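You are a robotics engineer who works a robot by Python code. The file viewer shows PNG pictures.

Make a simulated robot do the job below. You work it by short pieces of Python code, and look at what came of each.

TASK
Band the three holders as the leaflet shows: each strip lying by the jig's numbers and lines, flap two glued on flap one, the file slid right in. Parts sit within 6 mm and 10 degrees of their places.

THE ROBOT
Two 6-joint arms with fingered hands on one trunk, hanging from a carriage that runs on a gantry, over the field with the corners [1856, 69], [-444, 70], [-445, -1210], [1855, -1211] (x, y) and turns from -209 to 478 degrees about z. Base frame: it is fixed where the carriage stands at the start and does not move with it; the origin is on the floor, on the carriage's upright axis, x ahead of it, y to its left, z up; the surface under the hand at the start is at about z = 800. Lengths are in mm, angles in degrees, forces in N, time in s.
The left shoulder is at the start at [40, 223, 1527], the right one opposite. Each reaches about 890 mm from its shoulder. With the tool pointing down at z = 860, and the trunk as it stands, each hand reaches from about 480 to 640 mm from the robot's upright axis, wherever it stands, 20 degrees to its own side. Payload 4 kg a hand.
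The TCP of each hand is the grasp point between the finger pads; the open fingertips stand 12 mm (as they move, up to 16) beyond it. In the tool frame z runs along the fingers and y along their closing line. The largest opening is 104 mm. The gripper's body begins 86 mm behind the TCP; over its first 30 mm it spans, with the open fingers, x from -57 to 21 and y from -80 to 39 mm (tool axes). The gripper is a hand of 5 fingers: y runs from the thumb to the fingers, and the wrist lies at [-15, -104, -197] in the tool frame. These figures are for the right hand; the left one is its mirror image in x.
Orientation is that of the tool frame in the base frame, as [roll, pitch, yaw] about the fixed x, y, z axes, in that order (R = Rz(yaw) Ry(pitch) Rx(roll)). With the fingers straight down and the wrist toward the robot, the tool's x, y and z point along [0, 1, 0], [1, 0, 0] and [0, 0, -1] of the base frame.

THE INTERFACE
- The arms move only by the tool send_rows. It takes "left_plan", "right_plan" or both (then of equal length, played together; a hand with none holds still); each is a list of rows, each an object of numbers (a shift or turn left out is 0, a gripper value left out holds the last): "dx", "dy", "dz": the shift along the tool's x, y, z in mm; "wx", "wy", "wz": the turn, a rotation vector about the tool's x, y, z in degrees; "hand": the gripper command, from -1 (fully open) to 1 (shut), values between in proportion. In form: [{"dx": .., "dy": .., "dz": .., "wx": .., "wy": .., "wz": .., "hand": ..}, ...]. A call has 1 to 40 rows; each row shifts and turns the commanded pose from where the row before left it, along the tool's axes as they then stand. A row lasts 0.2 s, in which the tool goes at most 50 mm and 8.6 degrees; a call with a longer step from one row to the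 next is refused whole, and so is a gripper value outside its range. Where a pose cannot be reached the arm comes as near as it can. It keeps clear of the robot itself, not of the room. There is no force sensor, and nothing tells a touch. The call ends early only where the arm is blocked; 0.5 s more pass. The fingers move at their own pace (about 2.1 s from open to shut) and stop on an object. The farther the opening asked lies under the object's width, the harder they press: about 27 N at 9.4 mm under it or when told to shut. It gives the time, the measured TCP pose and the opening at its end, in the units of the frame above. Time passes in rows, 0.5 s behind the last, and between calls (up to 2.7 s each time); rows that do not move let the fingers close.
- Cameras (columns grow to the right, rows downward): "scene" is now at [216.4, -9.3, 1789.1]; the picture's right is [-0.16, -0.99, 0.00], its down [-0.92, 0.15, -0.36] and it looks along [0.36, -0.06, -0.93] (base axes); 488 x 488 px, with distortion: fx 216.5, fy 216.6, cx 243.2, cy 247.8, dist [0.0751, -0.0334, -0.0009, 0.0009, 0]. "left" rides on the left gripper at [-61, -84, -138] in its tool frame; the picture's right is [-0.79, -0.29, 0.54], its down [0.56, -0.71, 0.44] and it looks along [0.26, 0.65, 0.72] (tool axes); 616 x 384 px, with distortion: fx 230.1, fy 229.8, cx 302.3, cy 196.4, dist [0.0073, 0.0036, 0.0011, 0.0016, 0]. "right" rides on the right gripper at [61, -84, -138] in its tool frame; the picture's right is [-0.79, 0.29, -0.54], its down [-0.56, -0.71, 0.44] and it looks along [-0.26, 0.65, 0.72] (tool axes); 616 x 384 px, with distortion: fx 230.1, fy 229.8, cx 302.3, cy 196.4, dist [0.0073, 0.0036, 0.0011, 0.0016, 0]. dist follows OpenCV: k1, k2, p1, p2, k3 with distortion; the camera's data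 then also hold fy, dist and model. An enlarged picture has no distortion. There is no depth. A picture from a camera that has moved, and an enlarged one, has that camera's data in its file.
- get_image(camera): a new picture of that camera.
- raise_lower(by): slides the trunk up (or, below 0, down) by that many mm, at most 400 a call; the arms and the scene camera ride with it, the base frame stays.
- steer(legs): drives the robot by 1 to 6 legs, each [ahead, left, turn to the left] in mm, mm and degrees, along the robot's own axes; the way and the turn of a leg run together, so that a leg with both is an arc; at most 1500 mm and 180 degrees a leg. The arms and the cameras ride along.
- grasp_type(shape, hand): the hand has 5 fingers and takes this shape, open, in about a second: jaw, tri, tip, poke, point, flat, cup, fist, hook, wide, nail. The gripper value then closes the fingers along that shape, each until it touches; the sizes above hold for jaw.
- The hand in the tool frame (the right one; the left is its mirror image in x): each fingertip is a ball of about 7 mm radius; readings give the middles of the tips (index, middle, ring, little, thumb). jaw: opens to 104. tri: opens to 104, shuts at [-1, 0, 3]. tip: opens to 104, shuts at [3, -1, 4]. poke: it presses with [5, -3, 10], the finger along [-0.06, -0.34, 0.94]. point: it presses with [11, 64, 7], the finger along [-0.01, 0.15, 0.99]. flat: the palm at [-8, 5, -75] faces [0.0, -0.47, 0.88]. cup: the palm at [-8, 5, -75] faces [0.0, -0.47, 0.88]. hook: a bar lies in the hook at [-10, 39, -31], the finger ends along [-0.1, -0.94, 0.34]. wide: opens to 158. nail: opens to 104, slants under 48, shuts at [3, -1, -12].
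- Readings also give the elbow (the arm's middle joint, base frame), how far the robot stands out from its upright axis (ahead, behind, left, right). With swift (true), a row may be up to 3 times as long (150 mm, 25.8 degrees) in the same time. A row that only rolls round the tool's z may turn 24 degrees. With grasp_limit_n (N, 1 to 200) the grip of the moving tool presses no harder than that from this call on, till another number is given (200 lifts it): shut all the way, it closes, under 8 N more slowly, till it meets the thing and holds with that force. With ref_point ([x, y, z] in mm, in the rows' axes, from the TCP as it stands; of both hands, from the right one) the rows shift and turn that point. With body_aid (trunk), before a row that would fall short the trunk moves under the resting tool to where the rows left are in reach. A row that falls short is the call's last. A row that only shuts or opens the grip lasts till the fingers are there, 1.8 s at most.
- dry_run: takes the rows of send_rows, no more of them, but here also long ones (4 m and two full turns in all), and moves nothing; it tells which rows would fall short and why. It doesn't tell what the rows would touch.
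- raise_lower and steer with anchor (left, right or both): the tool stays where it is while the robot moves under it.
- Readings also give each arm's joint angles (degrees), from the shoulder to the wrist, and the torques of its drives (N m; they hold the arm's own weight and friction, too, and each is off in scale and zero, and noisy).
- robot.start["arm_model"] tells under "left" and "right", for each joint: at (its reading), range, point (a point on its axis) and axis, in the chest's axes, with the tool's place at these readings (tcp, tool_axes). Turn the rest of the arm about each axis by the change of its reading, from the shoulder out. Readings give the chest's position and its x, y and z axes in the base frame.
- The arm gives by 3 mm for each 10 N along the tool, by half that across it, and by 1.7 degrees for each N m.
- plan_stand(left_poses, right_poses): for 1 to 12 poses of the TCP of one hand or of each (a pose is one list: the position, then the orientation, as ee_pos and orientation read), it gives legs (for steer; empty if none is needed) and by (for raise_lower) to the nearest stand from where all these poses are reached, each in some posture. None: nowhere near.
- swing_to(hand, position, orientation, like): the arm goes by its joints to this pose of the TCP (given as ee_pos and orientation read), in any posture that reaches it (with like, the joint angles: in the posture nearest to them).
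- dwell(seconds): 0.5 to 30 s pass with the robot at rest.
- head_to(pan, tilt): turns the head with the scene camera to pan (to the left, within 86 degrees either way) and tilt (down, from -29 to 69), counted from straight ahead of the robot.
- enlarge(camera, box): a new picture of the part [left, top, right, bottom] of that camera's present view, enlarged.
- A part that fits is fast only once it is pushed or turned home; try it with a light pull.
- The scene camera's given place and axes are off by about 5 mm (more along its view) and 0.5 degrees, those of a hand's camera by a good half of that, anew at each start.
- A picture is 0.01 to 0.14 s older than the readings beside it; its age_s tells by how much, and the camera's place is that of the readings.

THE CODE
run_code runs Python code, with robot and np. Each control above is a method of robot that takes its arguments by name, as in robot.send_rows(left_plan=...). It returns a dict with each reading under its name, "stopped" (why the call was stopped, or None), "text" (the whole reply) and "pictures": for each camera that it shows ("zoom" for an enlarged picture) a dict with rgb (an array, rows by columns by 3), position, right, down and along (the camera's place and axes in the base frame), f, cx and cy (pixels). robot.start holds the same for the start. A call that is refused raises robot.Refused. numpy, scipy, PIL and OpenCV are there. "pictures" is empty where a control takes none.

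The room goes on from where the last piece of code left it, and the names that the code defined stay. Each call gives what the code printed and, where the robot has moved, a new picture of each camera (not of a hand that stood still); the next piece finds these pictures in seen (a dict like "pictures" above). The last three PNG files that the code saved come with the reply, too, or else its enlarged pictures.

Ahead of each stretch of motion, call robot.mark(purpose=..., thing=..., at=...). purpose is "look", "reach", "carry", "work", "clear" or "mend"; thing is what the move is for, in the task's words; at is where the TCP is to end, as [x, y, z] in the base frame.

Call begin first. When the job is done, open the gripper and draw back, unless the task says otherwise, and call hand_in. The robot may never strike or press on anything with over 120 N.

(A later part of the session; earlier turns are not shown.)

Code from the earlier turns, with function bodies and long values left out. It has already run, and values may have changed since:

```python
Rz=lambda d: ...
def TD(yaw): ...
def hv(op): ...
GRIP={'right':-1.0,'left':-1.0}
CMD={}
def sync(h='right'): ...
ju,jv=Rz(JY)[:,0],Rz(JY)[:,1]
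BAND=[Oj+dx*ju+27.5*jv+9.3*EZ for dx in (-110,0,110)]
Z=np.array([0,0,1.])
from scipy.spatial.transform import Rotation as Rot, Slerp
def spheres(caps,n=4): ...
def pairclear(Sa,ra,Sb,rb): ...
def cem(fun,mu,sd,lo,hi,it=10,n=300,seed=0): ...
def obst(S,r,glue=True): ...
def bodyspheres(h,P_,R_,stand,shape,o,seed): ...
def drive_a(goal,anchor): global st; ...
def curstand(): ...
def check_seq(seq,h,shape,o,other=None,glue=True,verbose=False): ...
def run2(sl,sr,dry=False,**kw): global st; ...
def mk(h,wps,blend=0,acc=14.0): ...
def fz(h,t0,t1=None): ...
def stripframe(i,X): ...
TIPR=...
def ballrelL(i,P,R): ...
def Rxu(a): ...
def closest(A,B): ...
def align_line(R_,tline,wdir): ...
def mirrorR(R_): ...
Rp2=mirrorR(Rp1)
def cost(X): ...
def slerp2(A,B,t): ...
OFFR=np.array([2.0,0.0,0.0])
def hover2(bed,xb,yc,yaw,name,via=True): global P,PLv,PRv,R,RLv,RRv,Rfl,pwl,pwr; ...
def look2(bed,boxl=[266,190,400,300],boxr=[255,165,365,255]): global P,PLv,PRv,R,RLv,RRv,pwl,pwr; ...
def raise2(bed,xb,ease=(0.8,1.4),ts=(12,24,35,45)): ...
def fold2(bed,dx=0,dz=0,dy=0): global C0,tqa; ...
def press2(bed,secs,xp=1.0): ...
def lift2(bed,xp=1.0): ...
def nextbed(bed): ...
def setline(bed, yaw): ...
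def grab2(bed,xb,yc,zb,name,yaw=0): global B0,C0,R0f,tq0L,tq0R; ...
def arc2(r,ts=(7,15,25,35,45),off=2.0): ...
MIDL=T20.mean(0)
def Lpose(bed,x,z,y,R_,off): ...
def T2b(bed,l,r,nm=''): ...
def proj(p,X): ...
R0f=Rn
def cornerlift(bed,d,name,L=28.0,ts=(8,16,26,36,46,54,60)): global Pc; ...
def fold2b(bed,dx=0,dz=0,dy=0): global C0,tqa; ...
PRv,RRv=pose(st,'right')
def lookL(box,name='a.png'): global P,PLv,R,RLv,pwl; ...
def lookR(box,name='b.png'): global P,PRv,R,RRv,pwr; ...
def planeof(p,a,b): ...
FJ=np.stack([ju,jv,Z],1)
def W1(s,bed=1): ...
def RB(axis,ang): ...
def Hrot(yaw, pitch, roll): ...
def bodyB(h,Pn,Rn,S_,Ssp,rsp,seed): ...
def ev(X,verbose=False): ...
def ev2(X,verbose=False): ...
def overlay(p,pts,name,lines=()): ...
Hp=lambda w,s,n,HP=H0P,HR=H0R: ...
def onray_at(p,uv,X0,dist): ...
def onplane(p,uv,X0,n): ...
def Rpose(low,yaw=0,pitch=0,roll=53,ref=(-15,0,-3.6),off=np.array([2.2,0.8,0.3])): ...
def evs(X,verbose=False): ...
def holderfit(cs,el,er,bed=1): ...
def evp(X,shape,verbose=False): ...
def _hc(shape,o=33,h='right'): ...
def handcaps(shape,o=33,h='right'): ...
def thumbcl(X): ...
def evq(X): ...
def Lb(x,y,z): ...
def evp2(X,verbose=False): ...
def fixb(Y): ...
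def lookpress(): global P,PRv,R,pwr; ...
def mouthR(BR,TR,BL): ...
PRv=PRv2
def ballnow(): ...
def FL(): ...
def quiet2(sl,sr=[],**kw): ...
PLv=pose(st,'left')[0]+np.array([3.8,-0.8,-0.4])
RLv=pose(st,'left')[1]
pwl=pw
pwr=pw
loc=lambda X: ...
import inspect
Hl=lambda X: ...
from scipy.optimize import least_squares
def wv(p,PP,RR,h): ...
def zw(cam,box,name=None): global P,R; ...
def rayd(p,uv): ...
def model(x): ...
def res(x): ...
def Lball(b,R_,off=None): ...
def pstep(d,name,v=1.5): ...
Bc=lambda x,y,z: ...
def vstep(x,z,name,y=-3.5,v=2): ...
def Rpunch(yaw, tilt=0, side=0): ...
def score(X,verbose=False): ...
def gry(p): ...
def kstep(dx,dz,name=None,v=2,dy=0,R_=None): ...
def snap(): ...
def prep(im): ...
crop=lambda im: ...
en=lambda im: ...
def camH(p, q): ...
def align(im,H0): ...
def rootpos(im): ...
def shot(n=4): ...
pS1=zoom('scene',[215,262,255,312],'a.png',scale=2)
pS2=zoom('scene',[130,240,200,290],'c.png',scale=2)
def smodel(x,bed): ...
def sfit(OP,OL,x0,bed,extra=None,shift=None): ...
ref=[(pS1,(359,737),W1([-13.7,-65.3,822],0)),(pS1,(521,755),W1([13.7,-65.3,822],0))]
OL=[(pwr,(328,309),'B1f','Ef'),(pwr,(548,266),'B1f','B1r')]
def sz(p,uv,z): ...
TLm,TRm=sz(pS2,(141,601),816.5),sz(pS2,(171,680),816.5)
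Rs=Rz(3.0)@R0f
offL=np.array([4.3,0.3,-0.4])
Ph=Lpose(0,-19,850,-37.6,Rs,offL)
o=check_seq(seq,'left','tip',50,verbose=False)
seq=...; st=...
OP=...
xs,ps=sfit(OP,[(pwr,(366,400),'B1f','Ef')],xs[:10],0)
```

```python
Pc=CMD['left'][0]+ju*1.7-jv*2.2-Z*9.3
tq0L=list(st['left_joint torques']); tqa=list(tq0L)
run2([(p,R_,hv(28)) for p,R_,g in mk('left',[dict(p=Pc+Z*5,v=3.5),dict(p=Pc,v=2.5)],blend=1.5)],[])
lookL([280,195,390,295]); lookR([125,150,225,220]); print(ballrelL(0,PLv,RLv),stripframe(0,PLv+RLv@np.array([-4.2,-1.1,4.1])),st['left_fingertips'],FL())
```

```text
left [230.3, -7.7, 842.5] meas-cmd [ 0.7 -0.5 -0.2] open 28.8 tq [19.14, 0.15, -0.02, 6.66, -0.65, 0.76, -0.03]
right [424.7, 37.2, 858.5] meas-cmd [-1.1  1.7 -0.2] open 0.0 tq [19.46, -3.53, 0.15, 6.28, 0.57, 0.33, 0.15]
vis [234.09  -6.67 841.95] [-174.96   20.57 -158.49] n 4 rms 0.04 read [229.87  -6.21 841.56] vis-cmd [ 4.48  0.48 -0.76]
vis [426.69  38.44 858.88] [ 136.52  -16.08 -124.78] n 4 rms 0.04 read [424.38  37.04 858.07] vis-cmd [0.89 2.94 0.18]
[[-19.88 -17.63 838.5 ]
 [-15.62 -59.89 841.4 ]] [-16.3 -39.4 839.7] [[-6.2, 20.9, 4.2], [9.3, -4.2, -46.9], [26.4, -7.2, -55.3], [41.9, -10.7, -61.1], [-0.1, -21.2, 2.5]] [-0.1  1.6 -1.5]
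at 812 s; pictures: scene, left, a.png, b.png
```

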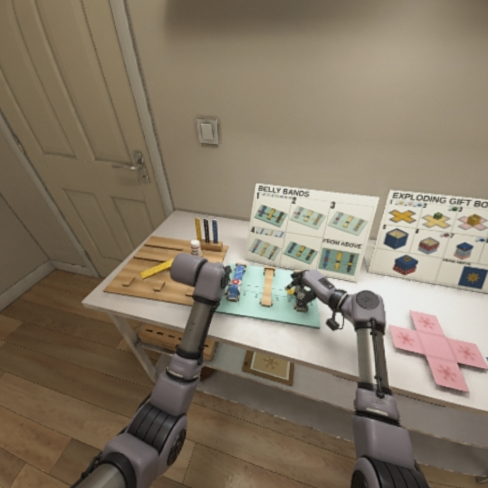

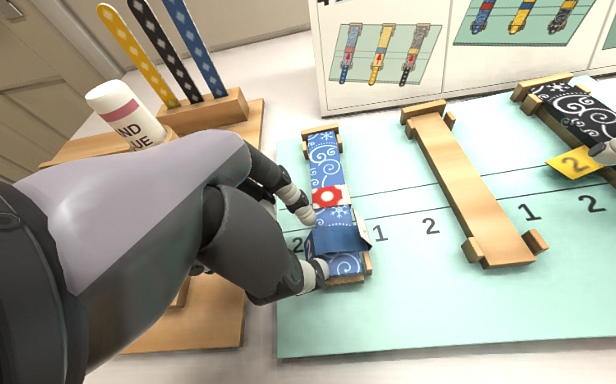

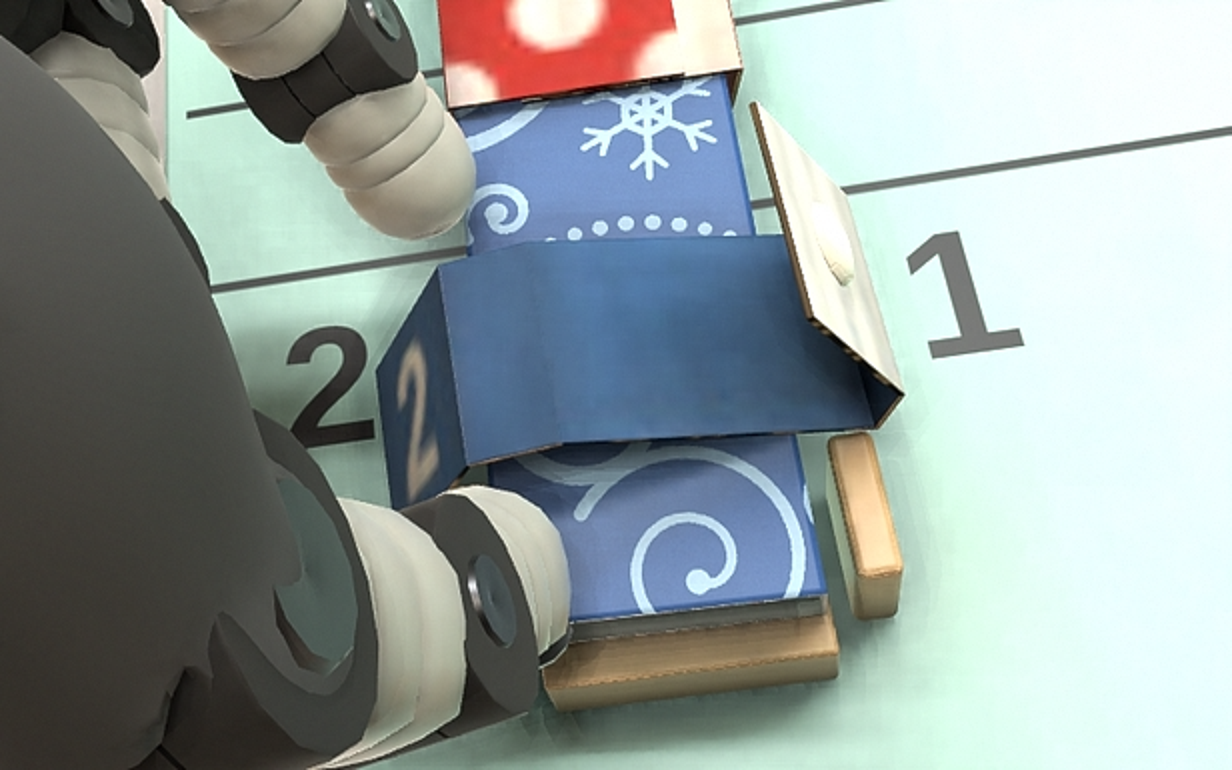

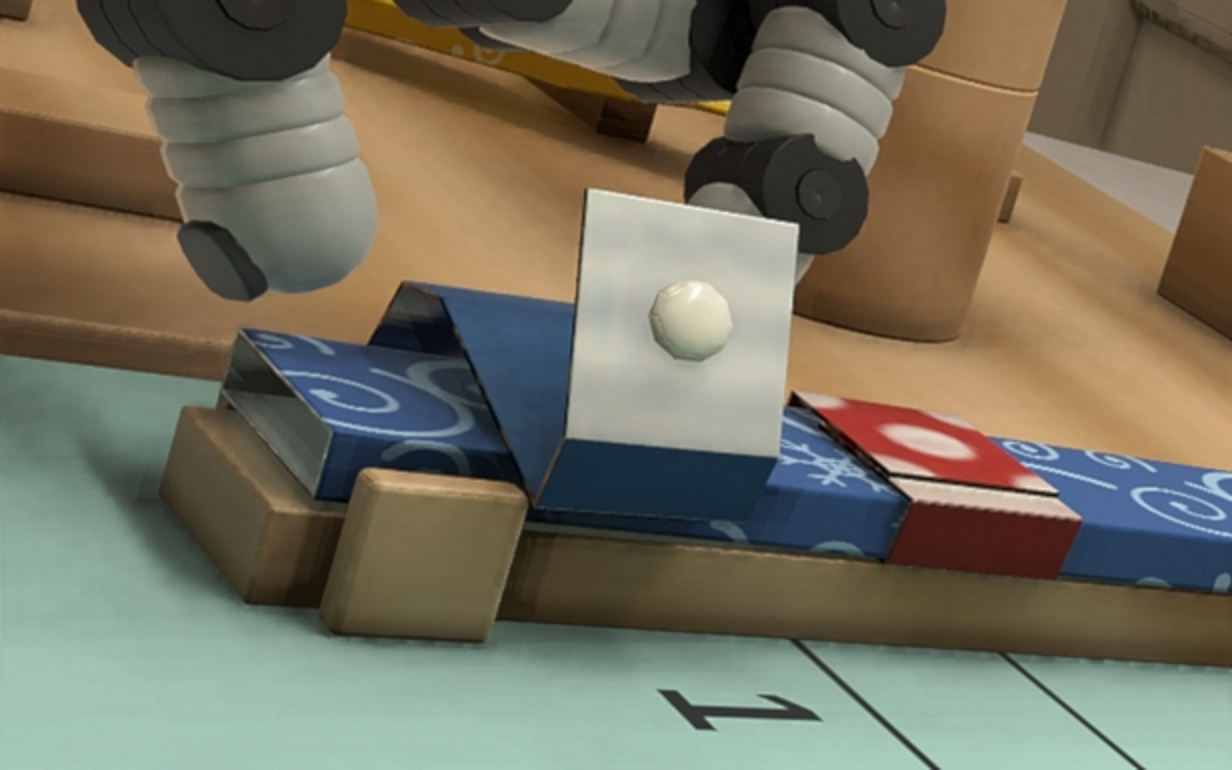

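```python
pm=np.array([-4.2,-1.1,4.1]); M0=CMD['left'][0]+CMD['left'][1]@pm
Rs=Rz(-2.0)@Rxu(3.0)@CMD['left'][1]
Pc=M0-ju*0.6+jv*0.3-Z*2.6-Rs@pm
sl=[(p,R_,hv(28)) for p,R_,g in mk('left',[dict(p=Pc,R=Rs,v=2,w=1.5)])]
run2(sl+[(Pc,Rs,hv(14))]*6,[],grasp_limit_n=2.5)
print(st['left_fingertips'],FL())
if 16<st['left_opening']<22.5:
    run2([(p,R_,hv(14)) for p,R_,g in mk('left',[dict(p=Pc+Z*8,v=3)])],[])
lookL([280,195,390,295]); lookR([125,145,225,215]); print(ballrelL(0,PLv,RLv),st['left_fingertips'])
```

```text
left [229.4, -7.5, 840.9] meas-cmd [ 0.4 -0.7  0.8] open 12.5 tq [18.85, 0.14, -0.02, 6.67, -0.66, 0.7, -0.06]
right [424.7, 37.2, 858.6] meas-cmd [-1.1  1.7 -0.1] open 0.0 tq [19.49, -3.05, 0.22, 6.3, 0.58, 0.34, 0.15]
[[-5.9, 11.4, 4.2], [9.9, -4.4, -50.6], [26.1, -5.8, -59.8], [42.3, -9.9, -65.1], [0.3, -13.3, 2.8]] [-0.1  1.2 -1.6]
vis [232.41  -5.97 838.79] [-177.69   21.13 -161.25] n 4 rms 0.05 read [227.46  -6.93 838.84] vis-cmd [ 3.44  0.87 -1.31]
vis [426.67  38.53 858.98] [ 136.52  -16.07 -124.78] n 4 rms 0.04 read [424.38  37.14 858.19] vis-cmd [0.87 3.03 0.28]
[[-19.03 -26.04 836.58]
 [-19.83 -51.53 836.57]] [[-5.9, 11.4, 4.2], [9.9, -4.4, -50.6], [26.1, -5.8, -59.8], [42.3, -9.9, -65.1], [0.3, -13.3, 2.8]]
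at 815 s; pictures: scene, left, a.png, b.png
```

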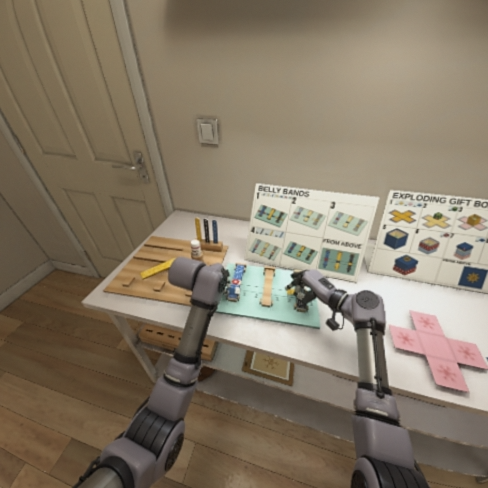

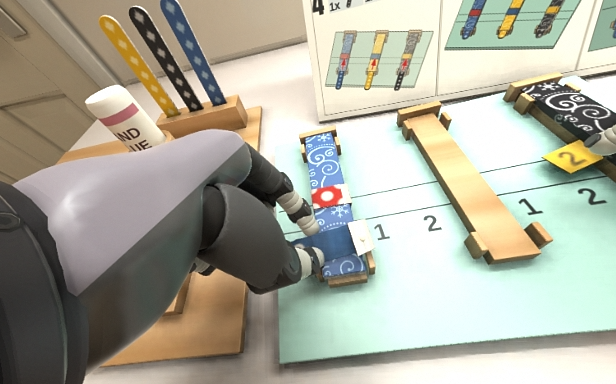

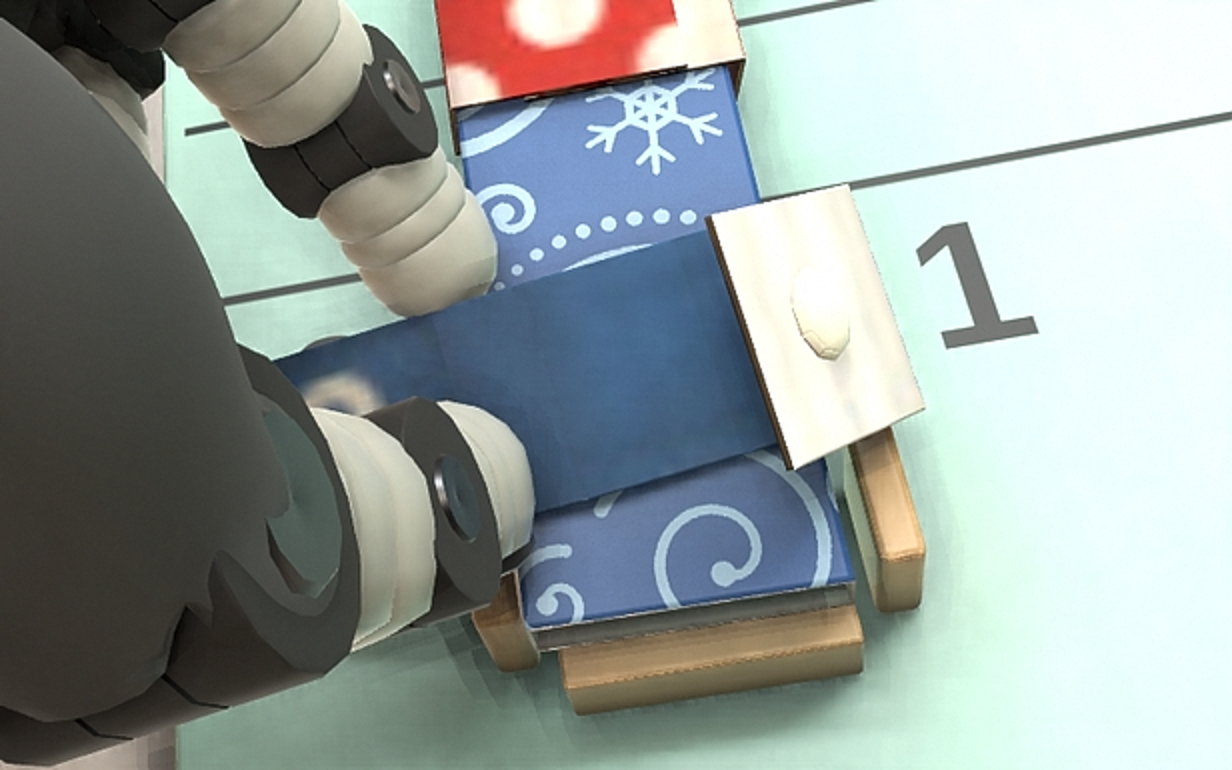

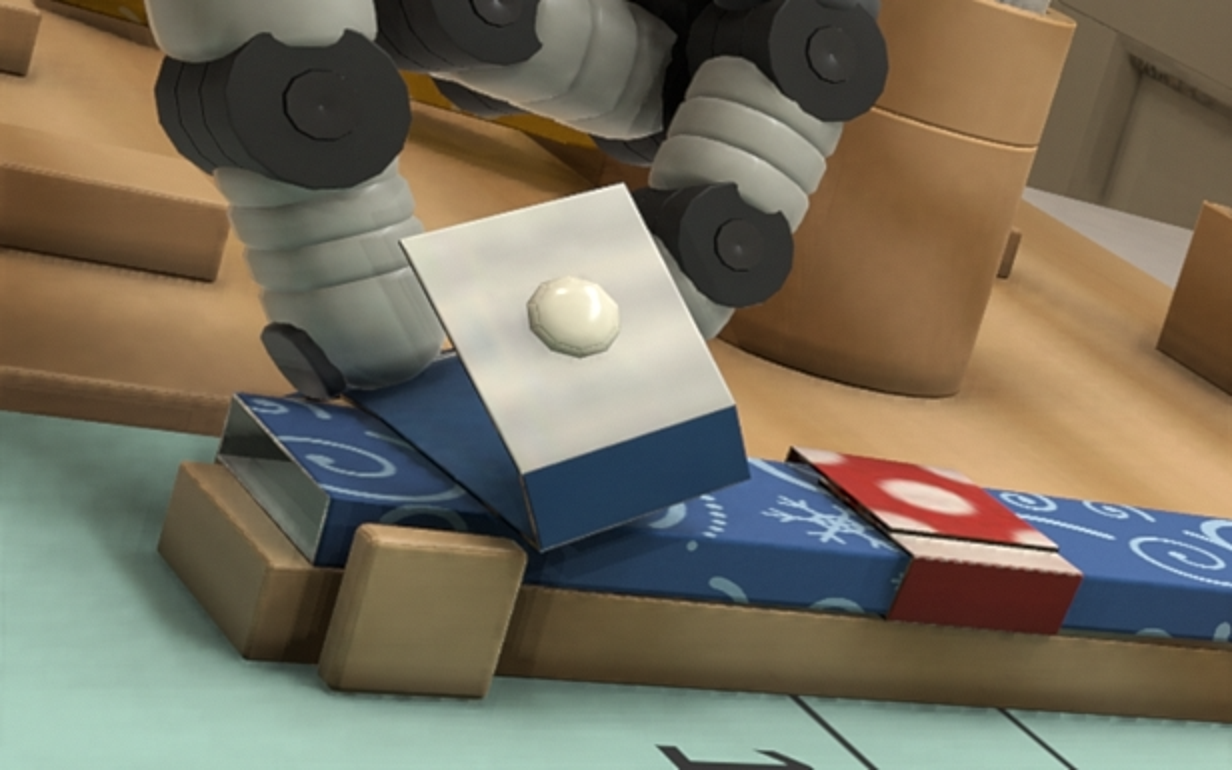

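```python
run2([(Pc+Z*0.5,Rs,hv(29))]*2+[(p,R_,hv(29)) for p,R_,g in mk('left',[dict(p=Pc+Z*13,v=3.5)])],[],grasp_limit_n=30)
lookL([280,195,390,295]); lookR([125,145,225,215]); print(ballrelL(0,PLv,RLv),st['left_fingertips'])
```

```text
left [228.5, -6.9, 852.7] meas-cmd [-0.5 -0.1 -0.4] open 30.3 tq [19.68, 0.44, -0.21, 7.21, -0.56, 0.66, -0.04]
right [424.6, 37.2, 858.6] meas-cmd [-1.2  1.7 -0.1] open 0.0 tq [19.73, -3.29, 0.33, 6.22, 0.58, 0.3, 0.19]
vis [232.7   -5.9  851.24] [-177.65   21.11 -161.19] n 4 rms 0.04 read [228.48  -6.79 851.47] vis-cmd [ 3.73  0.93 -1.86]
vis [426.75  38.51 859.04] [ 136.52  -16.06 -124.77] n 4 rms 0.03 read [424.27  37.14 858.2 ] vis-cmd [0.95 3.01 0.34]
[[-20.19 -15.66 848.94]
 [-17.07 -60.06 849.37]] [[-6.8, 21.8, 4.2], [9.4, -3.9, -47.2], [26.6, -7.1, -55.9], [42.2, -10.9, -61.6], [-0.2, -22.2, 3.0]]
at 817 s; pictures: scene, left, a.png, b.png
```

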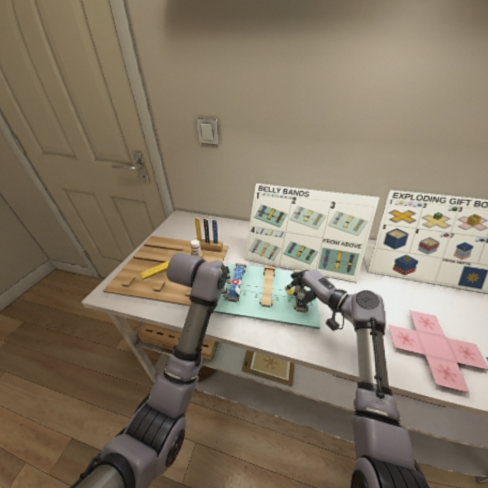

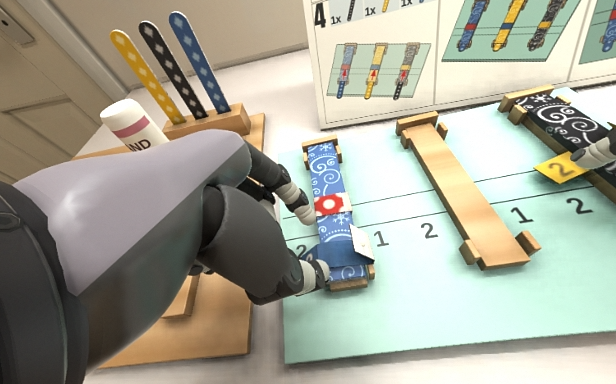

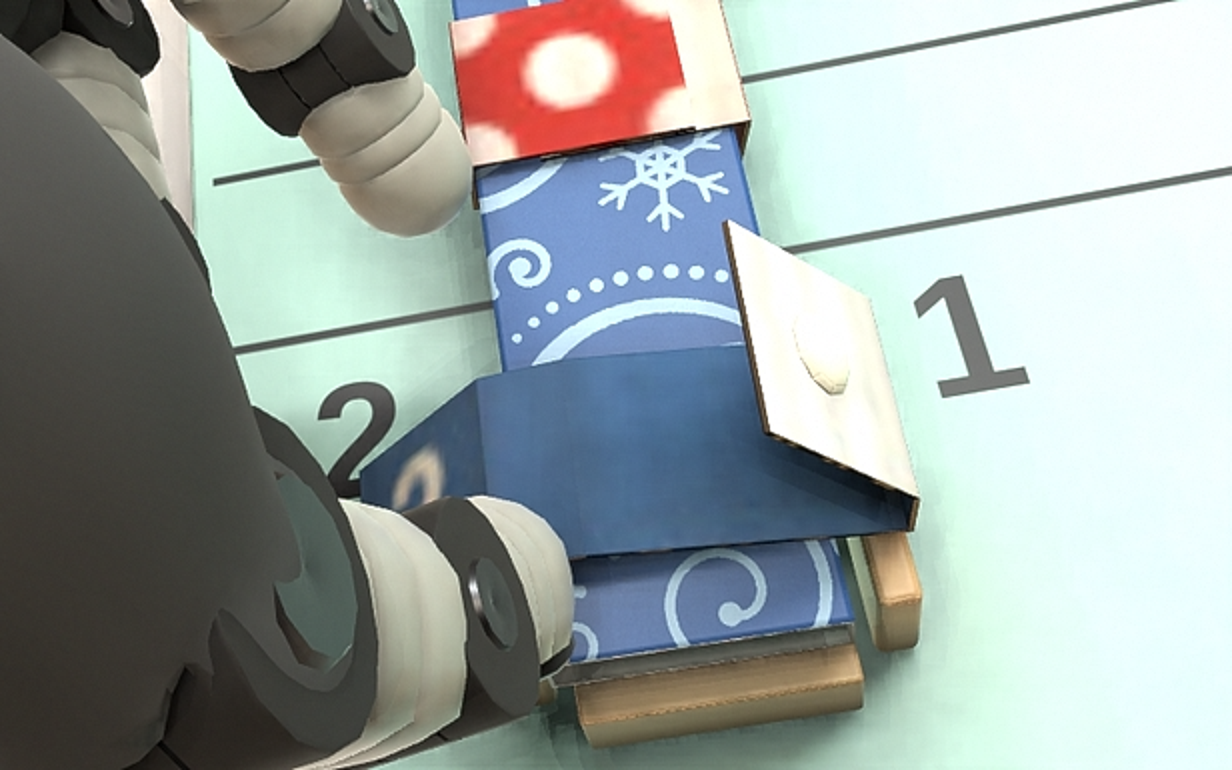

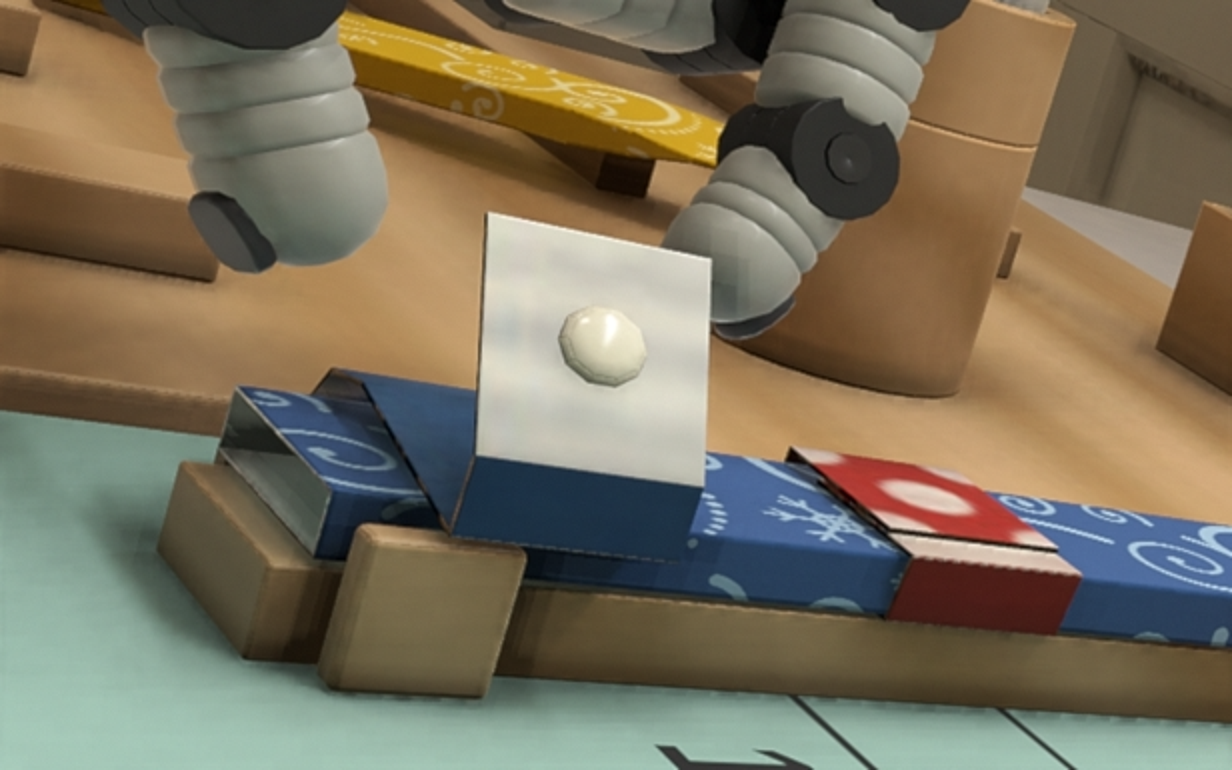

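```python
OP=[(pwl,(765,431),'Tf'),(pwl,(722,221),'Tr'),(pwl,(919,497),'Bf'),(pwl,(868,297),'Br'),(pwl,(914,530),'Af'),(pwl,(560,362),'A1r'),(pwl,(478,379),'B1r'),(pwl,(361,470),'Er'),
    (pwr,(488,212),'Tf'),(pwr,(711,259),'Tr'),(pwr,(476,455),'Bf'),(pwr,(703,487),'Br'),(pwr,(449,535),'Af'),(pwr,(683,561),'Ar'),(pwr,(363,383),'A1f'),(pwr,(333,368),'B1f')]
xs,ps=sfit(OP,[(pwr,(313,393),'B1f','Ef')],[5,-44,832,2,0,-10,94,39,-20,-35],0,extra=lambda p:[(min(p['Ef'][2],p['Er'][2])-813.4)*0.7])
# where the visible ball centres are, against the readings
T=np.array(st['left_fingertips'])
for k,uv in ((0,(732,275)),(4,(313,192))):
    X=PLv+RLv@T[k]; print(k,proj(pwr,X)[0]*2,uv,proj(pwl,X)[0]*2, 'px/mm',2*pwr['f']/np.linalg.norm(X-np.array(pwr['position'])))
```

```text
[  6.2 -43.3 831.5  -1.3  -0.2  -8.8  94.   39.  -15.8 -41.5   0.    0.    0. ] rms 0.15
{'Af': [21.3, -54.2, 829.2], 'Ar': [21.7, -33.2, 829.1], 'Bf': [22.0, -54.2, 838.0], 'Br': [22.5, -33.2, 837.9], 'Tf': [8.5, -53.8, 857.8], 'Tr': [9.0, -32.8, 857.7], 'A1f': [-9.4, -53.5, 833.9], 'A1r': [-8.9, -32.5, 833.8], 'B1f': [-18.1, -53.3, 832.9], 'B1r': [-17.6, -32.3, 832.8], 'Ef': [-35.5, -53.0, 813.2], 'Er': [-35.0, -32.0, 813.1]}
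0 [731.91 284.11] (732, 275) [412.38 169.77] px/mm 7.724195060793694
4 [303.18 204.57] (313, 192) [496.65 584.3 ] px/mm 8.211480911005692
at 817 s; pictures: none, as the robot has not moved
```

```python
Sl,rl=spheres(handcaps('tip',26,'left'),3); Sp,rp=spheres(handcaps('poke',0,'right'),3)
F1=np.array([ps['Tf']+(ps['Tr']-ps['Tf'])*a+(ps['Bf']-ps['Tf'])*b_-ju*2 for a in (0,0.5,1) for b_ in (0,0.5)])
def Rpin(X): return FJ@RB([0,0,1],X[:,0])@RB([0,1,0],X[:,1])@RB([1,0,0],X[:,2])@TD(0)
def score(X,verbose=False):
    S_=X[:,:4]; n=len(X); Rr=Rpin(X[:,4:7]); sc=[]
    Pr=W1([-2,-37.5,834],0)-OFFR-Rr@TIPR
    B,rb,Qr,qr=bodyB('right',Pr,Rr,S_,Sp,rp,[40,0,0,70,10,-70,-20]); sc+=[qr]
    far=np.linalg.norm(Sp-TIPR,axis=1)>25; ob=obst(B,rb); sc.append(np.where(np.r_[far,np.ones(len(rb)-len(far),bool)],ob,99).min(1)+4)
    f1=pairclear(B,rb,np.tile(F1-[2.7,0.9,0],(n,1,1)),np.zeros(len(F1))); sc.append(f1*3+4)
    Rl=RB([0,0,1],X[:,7])@R0f
    for bed,x,y,z in ((0,-31,-43,822),(0,-26,-43,848),(1,-42,-1,826)):
        Pn=W1([x,y,z],bed)-offL-Rl@pm
        A,ra,Q,ql=bodyB('left',Pn,Rl,S_,Sl,rl,[40,0,0,70,0,-80,30]); sc+=[ql]
        if bed==0: sc.append(pairclear(A,ra,B,rb)*1.3)
        if verbose: print(Q[0].round(),ql,pairclear(A,ra,B,rb))
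    if verbose: print(Qr[0].round(),qr,f1,np.round(sc,0).ravel())
    c=curstand()
    return np.minimum(np.min(sc,0),10)-0.01*np.hypot(S_[:,0]-c[0],S_[:,1]-c[1])-0.05*np.abs(S_[:,2]-c[2])-0.05*np.abs(S_[:,3]-c[3])
c=curstand()
b=cem(score,[c[0]-60,c[1],c[2]+3,c[3],20,5,5,0],[60,30,6,5,25,12,12,0.1],[150,-760,60,c[3]-1,-40,-25,-25,-1],[600,-560,125,c[3]+1,90,45,40,1],it=14,n=200); print(b); score(b[1][None],True)
```

```text
(np.float64(6.0087232458730435), array([ 395.24, -696.85,   93.03, 1112.87,   76.56,  -19.84,   29.28,   -0.12]))
[ 44. -10.   0.  75.  -2. -83.  26.] [16.64] [22.67]
[ 46. -11.   0.  76.  -3. -86.  26.] [16.35] [15.51]
[ 55. -19.   0.  52. -10. -71.  33.] [6.8] [-34.81]
[ 55. -19.   0.  51.  47. -69. -82.] [6.73] [0.85] [ 7. 21.  7. 17. 29. 16. 20.  7.]
at 817 s; pictures: none, as the robot has not moved
```

```python
fd=np.array([-0.06,-0.34,0.94])
for mu in ([330,-690,85,c[3],20,-5,5,0],[360,-690,90,c[3],50,-15,15,0],[300,-670,85,c[3],0,0,0,0]):
    def sc2(X): return score(X)+0.008*np.hypot(X[:,0]-c[0],X[:,1]-c[1])
    b=cem(sc2,mu,[40,30,5,1,20,10,10,0.1],[150,-760,60,c[3]-1,-40,-35,-25,-1],[600,-560,125,c[3]+1,90,45,40,1],it=14,n=200,seed=1); print(b, (FJ.T@Rpin(b[1][None,4:7])[0]@fd).round(2)); score(b[1][None],True)
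```

```text
(np.float64(6.364184004200958), array([ 320.57, -708.11,   86.4 , 1112.7 ,   67.84,  -17.69,   32.2 ,    0.11])) [-0.06  0.41 -0.91]
[ 42. -12.   0.  78.  -8. -83.  32.] [12.81] [22.7]
[ 45. -13.   0.  78.  -8. -86.  32.] [12.61] [15.3]
[ 55. -19.   0.  51. -15. -70.  41.] [6.6] [-39.76]
[ 54. -18.   0.  51.  49. -67. -81.] [6.6] [0.93] [ 7. 19.  7. 13. 30. 13. 20.  7.]
(np.float64(6.352186210785393), array([ 343.5 , -706.05,   88.41, 1112.06,   70.66,  -18.77,   31.28,   -0.07])) [-0.06  0.42 -0.91]
[ 43. -11.   0.  77.  -6. -83.  30.] [14.19] [22.66]
[ 45. -12.   0.  78.  -7. -86.  30.] [13.96] [15.17]
[ 55. -19.   0.  51. -13. -70.  38.] [6.76] [-38.58]
[ 54. -18.   0.  51.  48. -68. -82.] [6.67] [0.96] [ 7. 20.  7. 14. 29. 14. 20.  7.]
(np.float64(4.107200495183437), array([ 384.  , -697.9 ,   92.9 , 1112.07,   22.93,   37.78,    7.04,    0.21])) [-0.42 -0.42 -0.81]
[ 44. -12.   0.  75.  -4. -82.  27.] [14.04] [22.68]
[ 46. -13.   0.  76.  -4. -86.  27.] [13.74] [19.17]
[ 55. -20.   0.  51. -11. -70.  35.] [4.89] [-22.91]
[ 55. -20.   0.  49.  28. -65.   0.] [4.57] [0.26] [ 5. 13.  5. 14. 29. 14. 25.  5.]
at 817 s; pictures: none, as the robot has not moved
```

```python
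src=inspect.getsource(score).replace('[-2,-37.5,834]','[-2.5,-49,834]').replace('f1*3+4','f1*2+2'); exec(src)
b=cem(score,[395,-695,92,c[3],72,-18,30,0],[20,15,3,0.1,10,6,6,0.01],[150,-760,60,c[3]-0.1,-40,-35,-25,-0.1],[600,-560,125,c[3]+0.1,90,45,45,0.1],it=12,n=200,seed=1); print(b, (FJ.T@Rpin(b[1][None,4:7])[0]@fd).round(2)); score(b[1][None],True)
G=b[1][:3].copy(); Rp3=Rpin(b[1][None,4:7])[0]; print(FJ.T@Rp3, np.degrees(Rot.from_matrix(Rp3.T@Rp2).magnitude()))
```

```text
(np.float64(8.55934038580586), array([ 399.97, -698.  ,   92.15, 1112.65,   76.77,  -33.26,   44.2 ,   -0.01])) [-0.27  0.63 -0.73]
[ 44.  -9.   0.  76.  -1. -83.  26.] [19.66] [18.77]
[ 46. -10.   0.  77.  -2. -86.  27.] [19.41] [15.66]
[ 54. -17.   0.  53.  -9. -71.  33.] [9.06] [-22.81]
[  49.  -16.    0.   53.   66.  -68. -106.] [9.17] [3.52] [ 9. 10.  9. 20. 24. 19. 20.  9.]
[[-0.19 -0.79 -0.59]
 [-0.81 -0.21  0.54]
 [-0.55  0.58 -0.6 ]] 55.84420848133518
at 817 s; pictures: none, as the robot has not moved
```

```python
Rp3=Rpin(np.array([[75,-26,37.]]))[0]; print((FJ.T@Rp3@fd).round(2)); score(np.array([[*G,c[3],75,-26,37,0]]),True)
Rs=Rz(-1.0)@Rxu(1.5)@R0f
Ph=W1([-36,-44,846],0)-np.array([3.8,0.9,-1.2])-Rs@pm
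robot.mark(purpose='mend',thing='blue strip',at=[float(v) for v in (Ph-Z*22).round()])
quiet2([(p,R_,hv(29)) for p,R_,g in mk('left',[dict(p=Ph,R=Rs,v=8,w=3)])])
drive_a(G,'left'); print(stripframe(0,CMD['left'][0]-Ph+BAND[0]),stripframe(0,CMD['right'][0]))
Pp=W1([-2.5,-50,846],0)-OFFR-Rp3@TIPR
sr=mk('right',[dict(p=Pp+ju*34-jv*22+Z*16,R=slerp2(CMD['right'][1],Rp3,0.8),v=14,w=7),dict(p=Pp+ju*5-jv*14+Z*5,R=Rp3,v=9,w=5),dict(p=Pp,v=6)],blend=6)
sl=mk('left',[dict(p=Ph-Z*6,R=Rs,v=3,w=2)])
o2=check_seq(sr,'right','poke',0,other=(F1-[2.7,0.9,0],np.zeros(len(F1))))
cl=closest(bodyspheres('left',*sl[-1][:2],curstand(),'tip',29,st['left_joint angles']),bodyspheres('right',*sr[-1][:2],curstand(),'poke',0,st['right_joint angles'])); print(cl,len(sr))
if o2[:,-3].min()>2 and o2[:,-2].min()>0 and o2[:,-1].min()>1 and cl[0]>5:
    run2(sl,sr); lookL([280,195,400,305]); lookR([200,150,340,280])
    print(ballrelL(0,PLv,RLv),stripframe(0,PRv+RRv@np.array(st['right_fingertips'][0])))
```

```text
[-0.16  0.53 -0.83]
[ 44.  -9.   0.  76.  -1. -83.  26.] [19.66] [18.77]
[ 46. -10.   0.  77.  -2. -87.  27.] [19.41] [13.48]
[ 54. -17.   0.  53.  -9. -71.  33.] [9.06] [-25.7]
[ 49. -19.   0.  58.  53. -68. -91.] [2.51] [2.4] [ 3. 18.  7. 20. 24. 19. 18.  9.]
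base [ 397.9 -695.5   92.3] None [326.3, 25.0, 859.5] [51.9, -8.8, 0.0, 53.5, 64.7, -61.8, -50.6]
[ -1.42  -1.16 822.79] [ 72.96 -16.68 859.5 ]
min qual -1 obst 6 other 1
(np.float64(22.6), array([-38., -65., 842.]), np.float64(8.5), array([ -2., -49., 846.]), np.float64(8.0)) 12
at 820 s; pictures: scene, right, left
```

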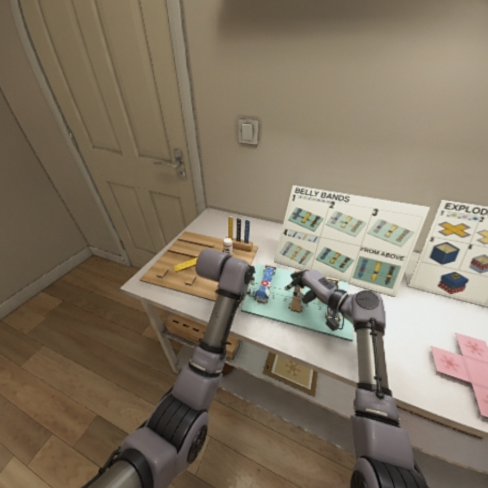

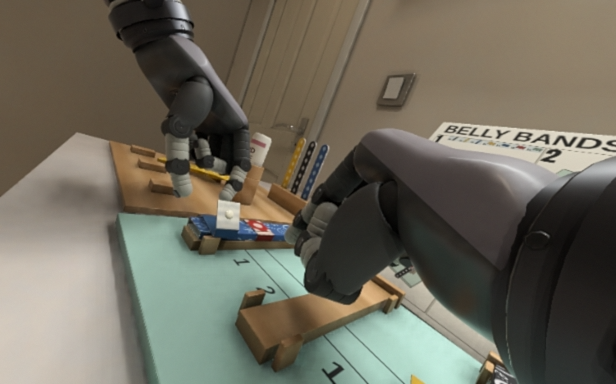

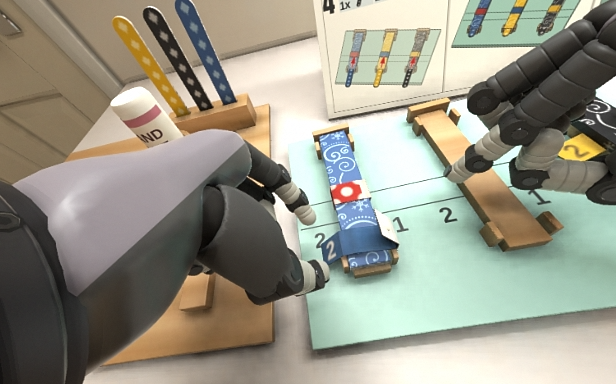

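```python
Rp3=Rpin(np.array([[76.8,-32,43.]]))[0]
Pp=W1([-3,-51,844],0)-OFFR-Rp3@TIPR
sr=mk('right',[dict(p=Pp+ju*38-jv*28+Z*14,R=slerp2(CMD['right'][1],Rp3,0.75),v=14,w=7),dict(p=Pp+ju*4-jv*17+Z*4,R=Rp3,v=9,w=5),dict(p=Pp,v=6)],blend=6)
o2=check_seq(sr,'right','poke',0,other=(F1-[2.7,0.9,0],np.zeros(len(F1))),verbose=True)
cl=closest(bodyspheres('left',*sl[-1][:2],curstand(),'tip',29,st['left_joint angles']),bodyspheres('right',*sr[-1][:2],curstand(),'poke',0,st['right_joint angles'])); print(cl,len(sr))
if o2[:,-3].min()>2 and o2[:,-2].min()>0 and o2[:,-1].min()>2 and cl[0]>5:
    run2(sl,sr); lookL([280,195,400,305]); lookR([200,150,340,280])
    print(ballrelL(0,PLv,RLv),stripframe(0,PRv+RRv@np.array(st['right_fingertips'][0])))
```

```text
[[ 321.   15.  860.   49.  -10.   58.   64.  -64.  -55.   14.   23.   44.]
 [ 315.    3.  861.   47.  -11.   62.   63.  -66.  -60.   18.   23.   38.]
 [ 310.   -8.  861.   45.  -12.   66.   63.  -68.  -66.   15.   24.   32.]
 [ 304.  -19.  862.   43.  -13.   69.   62.  -70.  -71.   12.   26.   27.]
 [ 298.  -30.  862.   41.  -14.   73.   61.  -72.  -77.    8.   23.   25.]
 [ 292.  -37.  862.   41.  -15.   74.   61.  -73.  -82.    6.   22.   24.]
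 [ 284.  -36.  860.   41.  -15.   72.   60.  -73.  -86.    5.   17.   17.]
 [ 276.  -34.  858.   42.  -16.   70.   60.  -73.  -90.    4.   14.   12.]
 [ 267.  -32.  855.   43.  -17.   68.   60.  -73.  -93.    3.   11.    9.]
 [ 260.  -29.  853.   44.  -17.   66.   60.  -72.  -97.    3.    8.    8.]
 [ 258.  -25.  852.   45.  -17.   64.   61.  -71.  -98.    4.    6.    7.]
 [ 256.  -19.  850.   47.  -17.   61.   62.  -71.  -99.    5.    5.    7.]
 [ 254.  -14.  849.   48.  -17.   58.   62.  -70. -101.    7.    4.    1.]]
min qual 3 obst 4 other 1
(np.float64(21.6), array([-38., -65., 842.]), np.float64(8.5), array([ -3., -50., 844.]), np.float64(8.0)) 13
at 820 s; pictures: none, as the robot has not moved
```

```python
Pp=W1([-3,-56,844],0)-OFFR-Rp3@TIPR
sr=mk('right',[dict(p=Pp+ju*38-jv*22+Z*14,R=slerp2(CMD['right'][1],Rp3,0.75),v=14,w=7),dict(p=Pp+ju*5-jv*11+Z*4,R=Rp3,v=9,w=5),dict(p=Pp,v=6)],blend=6)
o2=check_seq(sr,'right','poke',0,other=(F1-[2.7,0.9,0],np.zeros(len(F1))))
if o2[:,-3].min()>2 and o2[:,-2].min()>0 and o2[:,-1].min()>2:
    run2(sl,sr); lookL([280,195,400,305]); lookR([200,150,340,280])
    print(ballrelL(0,PLv,RLv),stripframe(0,PRv+RRv@np.array(st['right_fingertips'][0])))
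```

```text
min qual 4 obst 4 other 6
left [212.6, -13.1, 843.4] meas-cmd [ 1.5  0.6 -0.1] open 30.3 tq [20.96, -1.31, -0.21, 6.84, -0.51, 0.68, -0.04]
right [255.1, -17.4, 850.5] meas-cmd [0.7 1.2 1.6] open 0.0 tq [17.62, -6.04, 0.28, 6.31, 0.59, 0.36, 0.25]
no vis
vis [255.76 -15.11 849.  ] [137.2   31.64 -97.65] n 1 rms 0.00 read [252.96 -17.8  849.08] vis-cmd [1.37 3.53 0.08]
[[-36.27 -21.45 840.49]
 [-34.95 -65.92 841.53]] [ -2.97 -52.38 844.04]
at 823 s; pictures: scene, right, left, a.png, b.png
```

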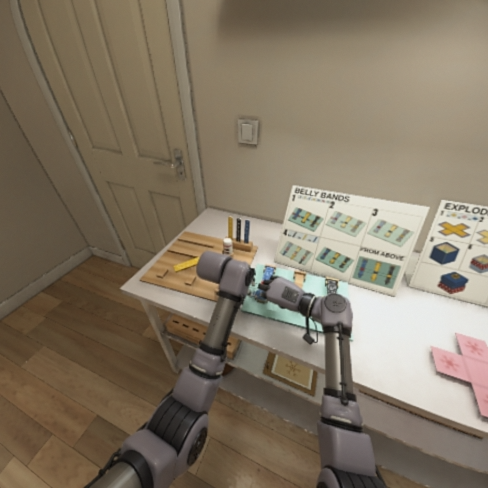

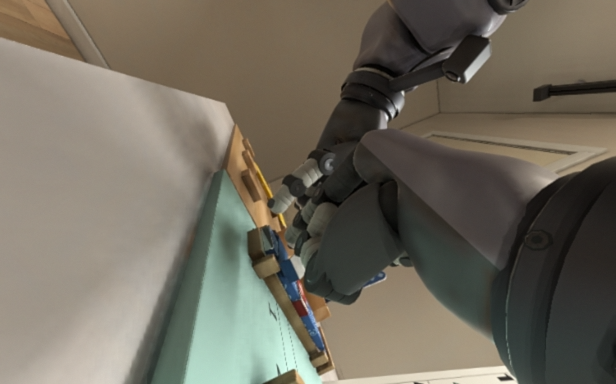

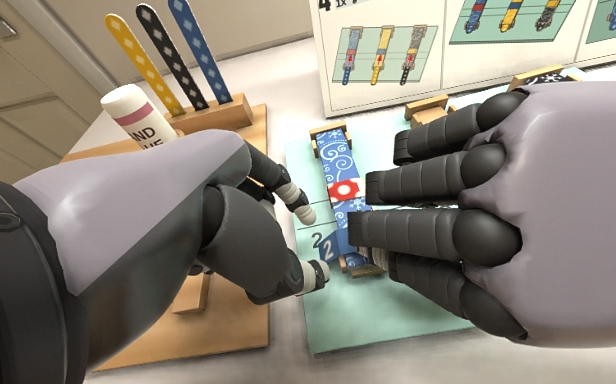

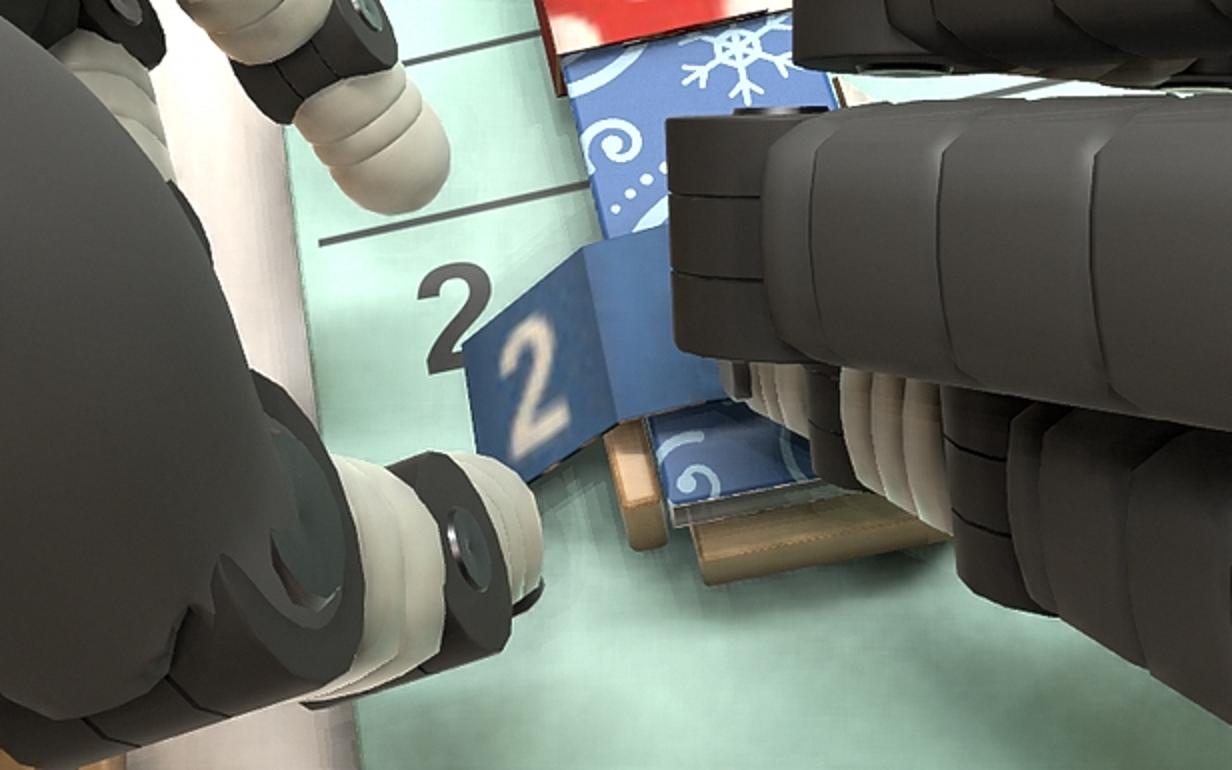

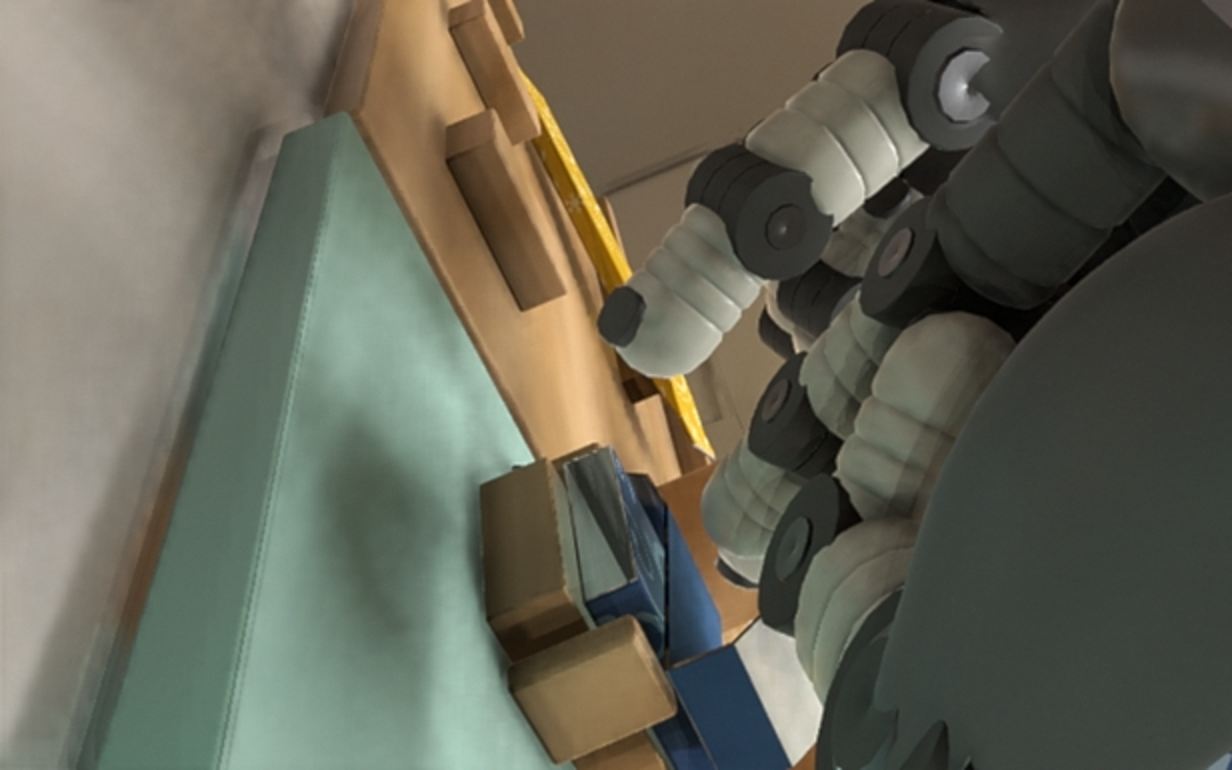

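```python
def regist(v,obs):
    A=np.zeros((3,3));b_=np.zeros(3)
    for uv,X in obs:
        o,d=rayd(v,uv); M=np.eye(3)-np.outer(d,d); A+=M; b_+=M@(X-o)
    A+=np.eye(3)*0.02; t=np.linalg.solve(A,b_); return t
print('left view offset',FJ.T@regist(pwl,[((583,248),ps['B1r']),((618,425),ps['B1f']),((465,343),ps['Er']),((690,525),W1([-13.7,-65.3,822],0))]))
tq0R=list(st['right_joint torques']); tq0L=list(st['left_joint torques'])
pin=CMD['right'][0]+ju*0.7+jv*4.5-Z*11
robot.mark(purpose='mend',thing='blue strip',at=[float(v) for v in pin.round()])
run2([],mk('right',[dict(p=pin+Z*7-jv*0.5,v=3),dict(p=pin,v=2)],blend=1.5)); print(fz('right',tq0R)[1])
lookL([280,205,380,305]); lookR([240,190,320,275]); print(stripframe(0,PRv+RRv@np.array(st['right_fingertips'][0])),st['right_fingertips'][0])
```

```text
left view offset [ 0.15 -2.6   7.86]
left [212.6, -12.9, 843.5] meas-cmd [1.5 0.8 0. ] open 30.3 tq [20.17, -1.65, 0.03, 7.08, -0.56, 0.72, -0.03]
right [256.5, -13.5, 839.4] meas-cmd [1.8 0.6 1.5] open 0.0 tq [16.71, -4.57, 0.09, 5.05, 0.3, 0.1, 0.2]
[1.4 6.6 nan 3.  1.7 3.6 nan]
no vis
vis [255.75  -9.73 839.65] [137.07  31.52 -97.74] n 1 rms 0.00 read [254.41 -11.33 838.81] vis-cmd [1.08 4.36 1.74]
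[ -2.49 -47.03 834.7 ] [5.0, -0.9, 2.9]
at 824 s; pictures: scene, right, a.png, b.png
```

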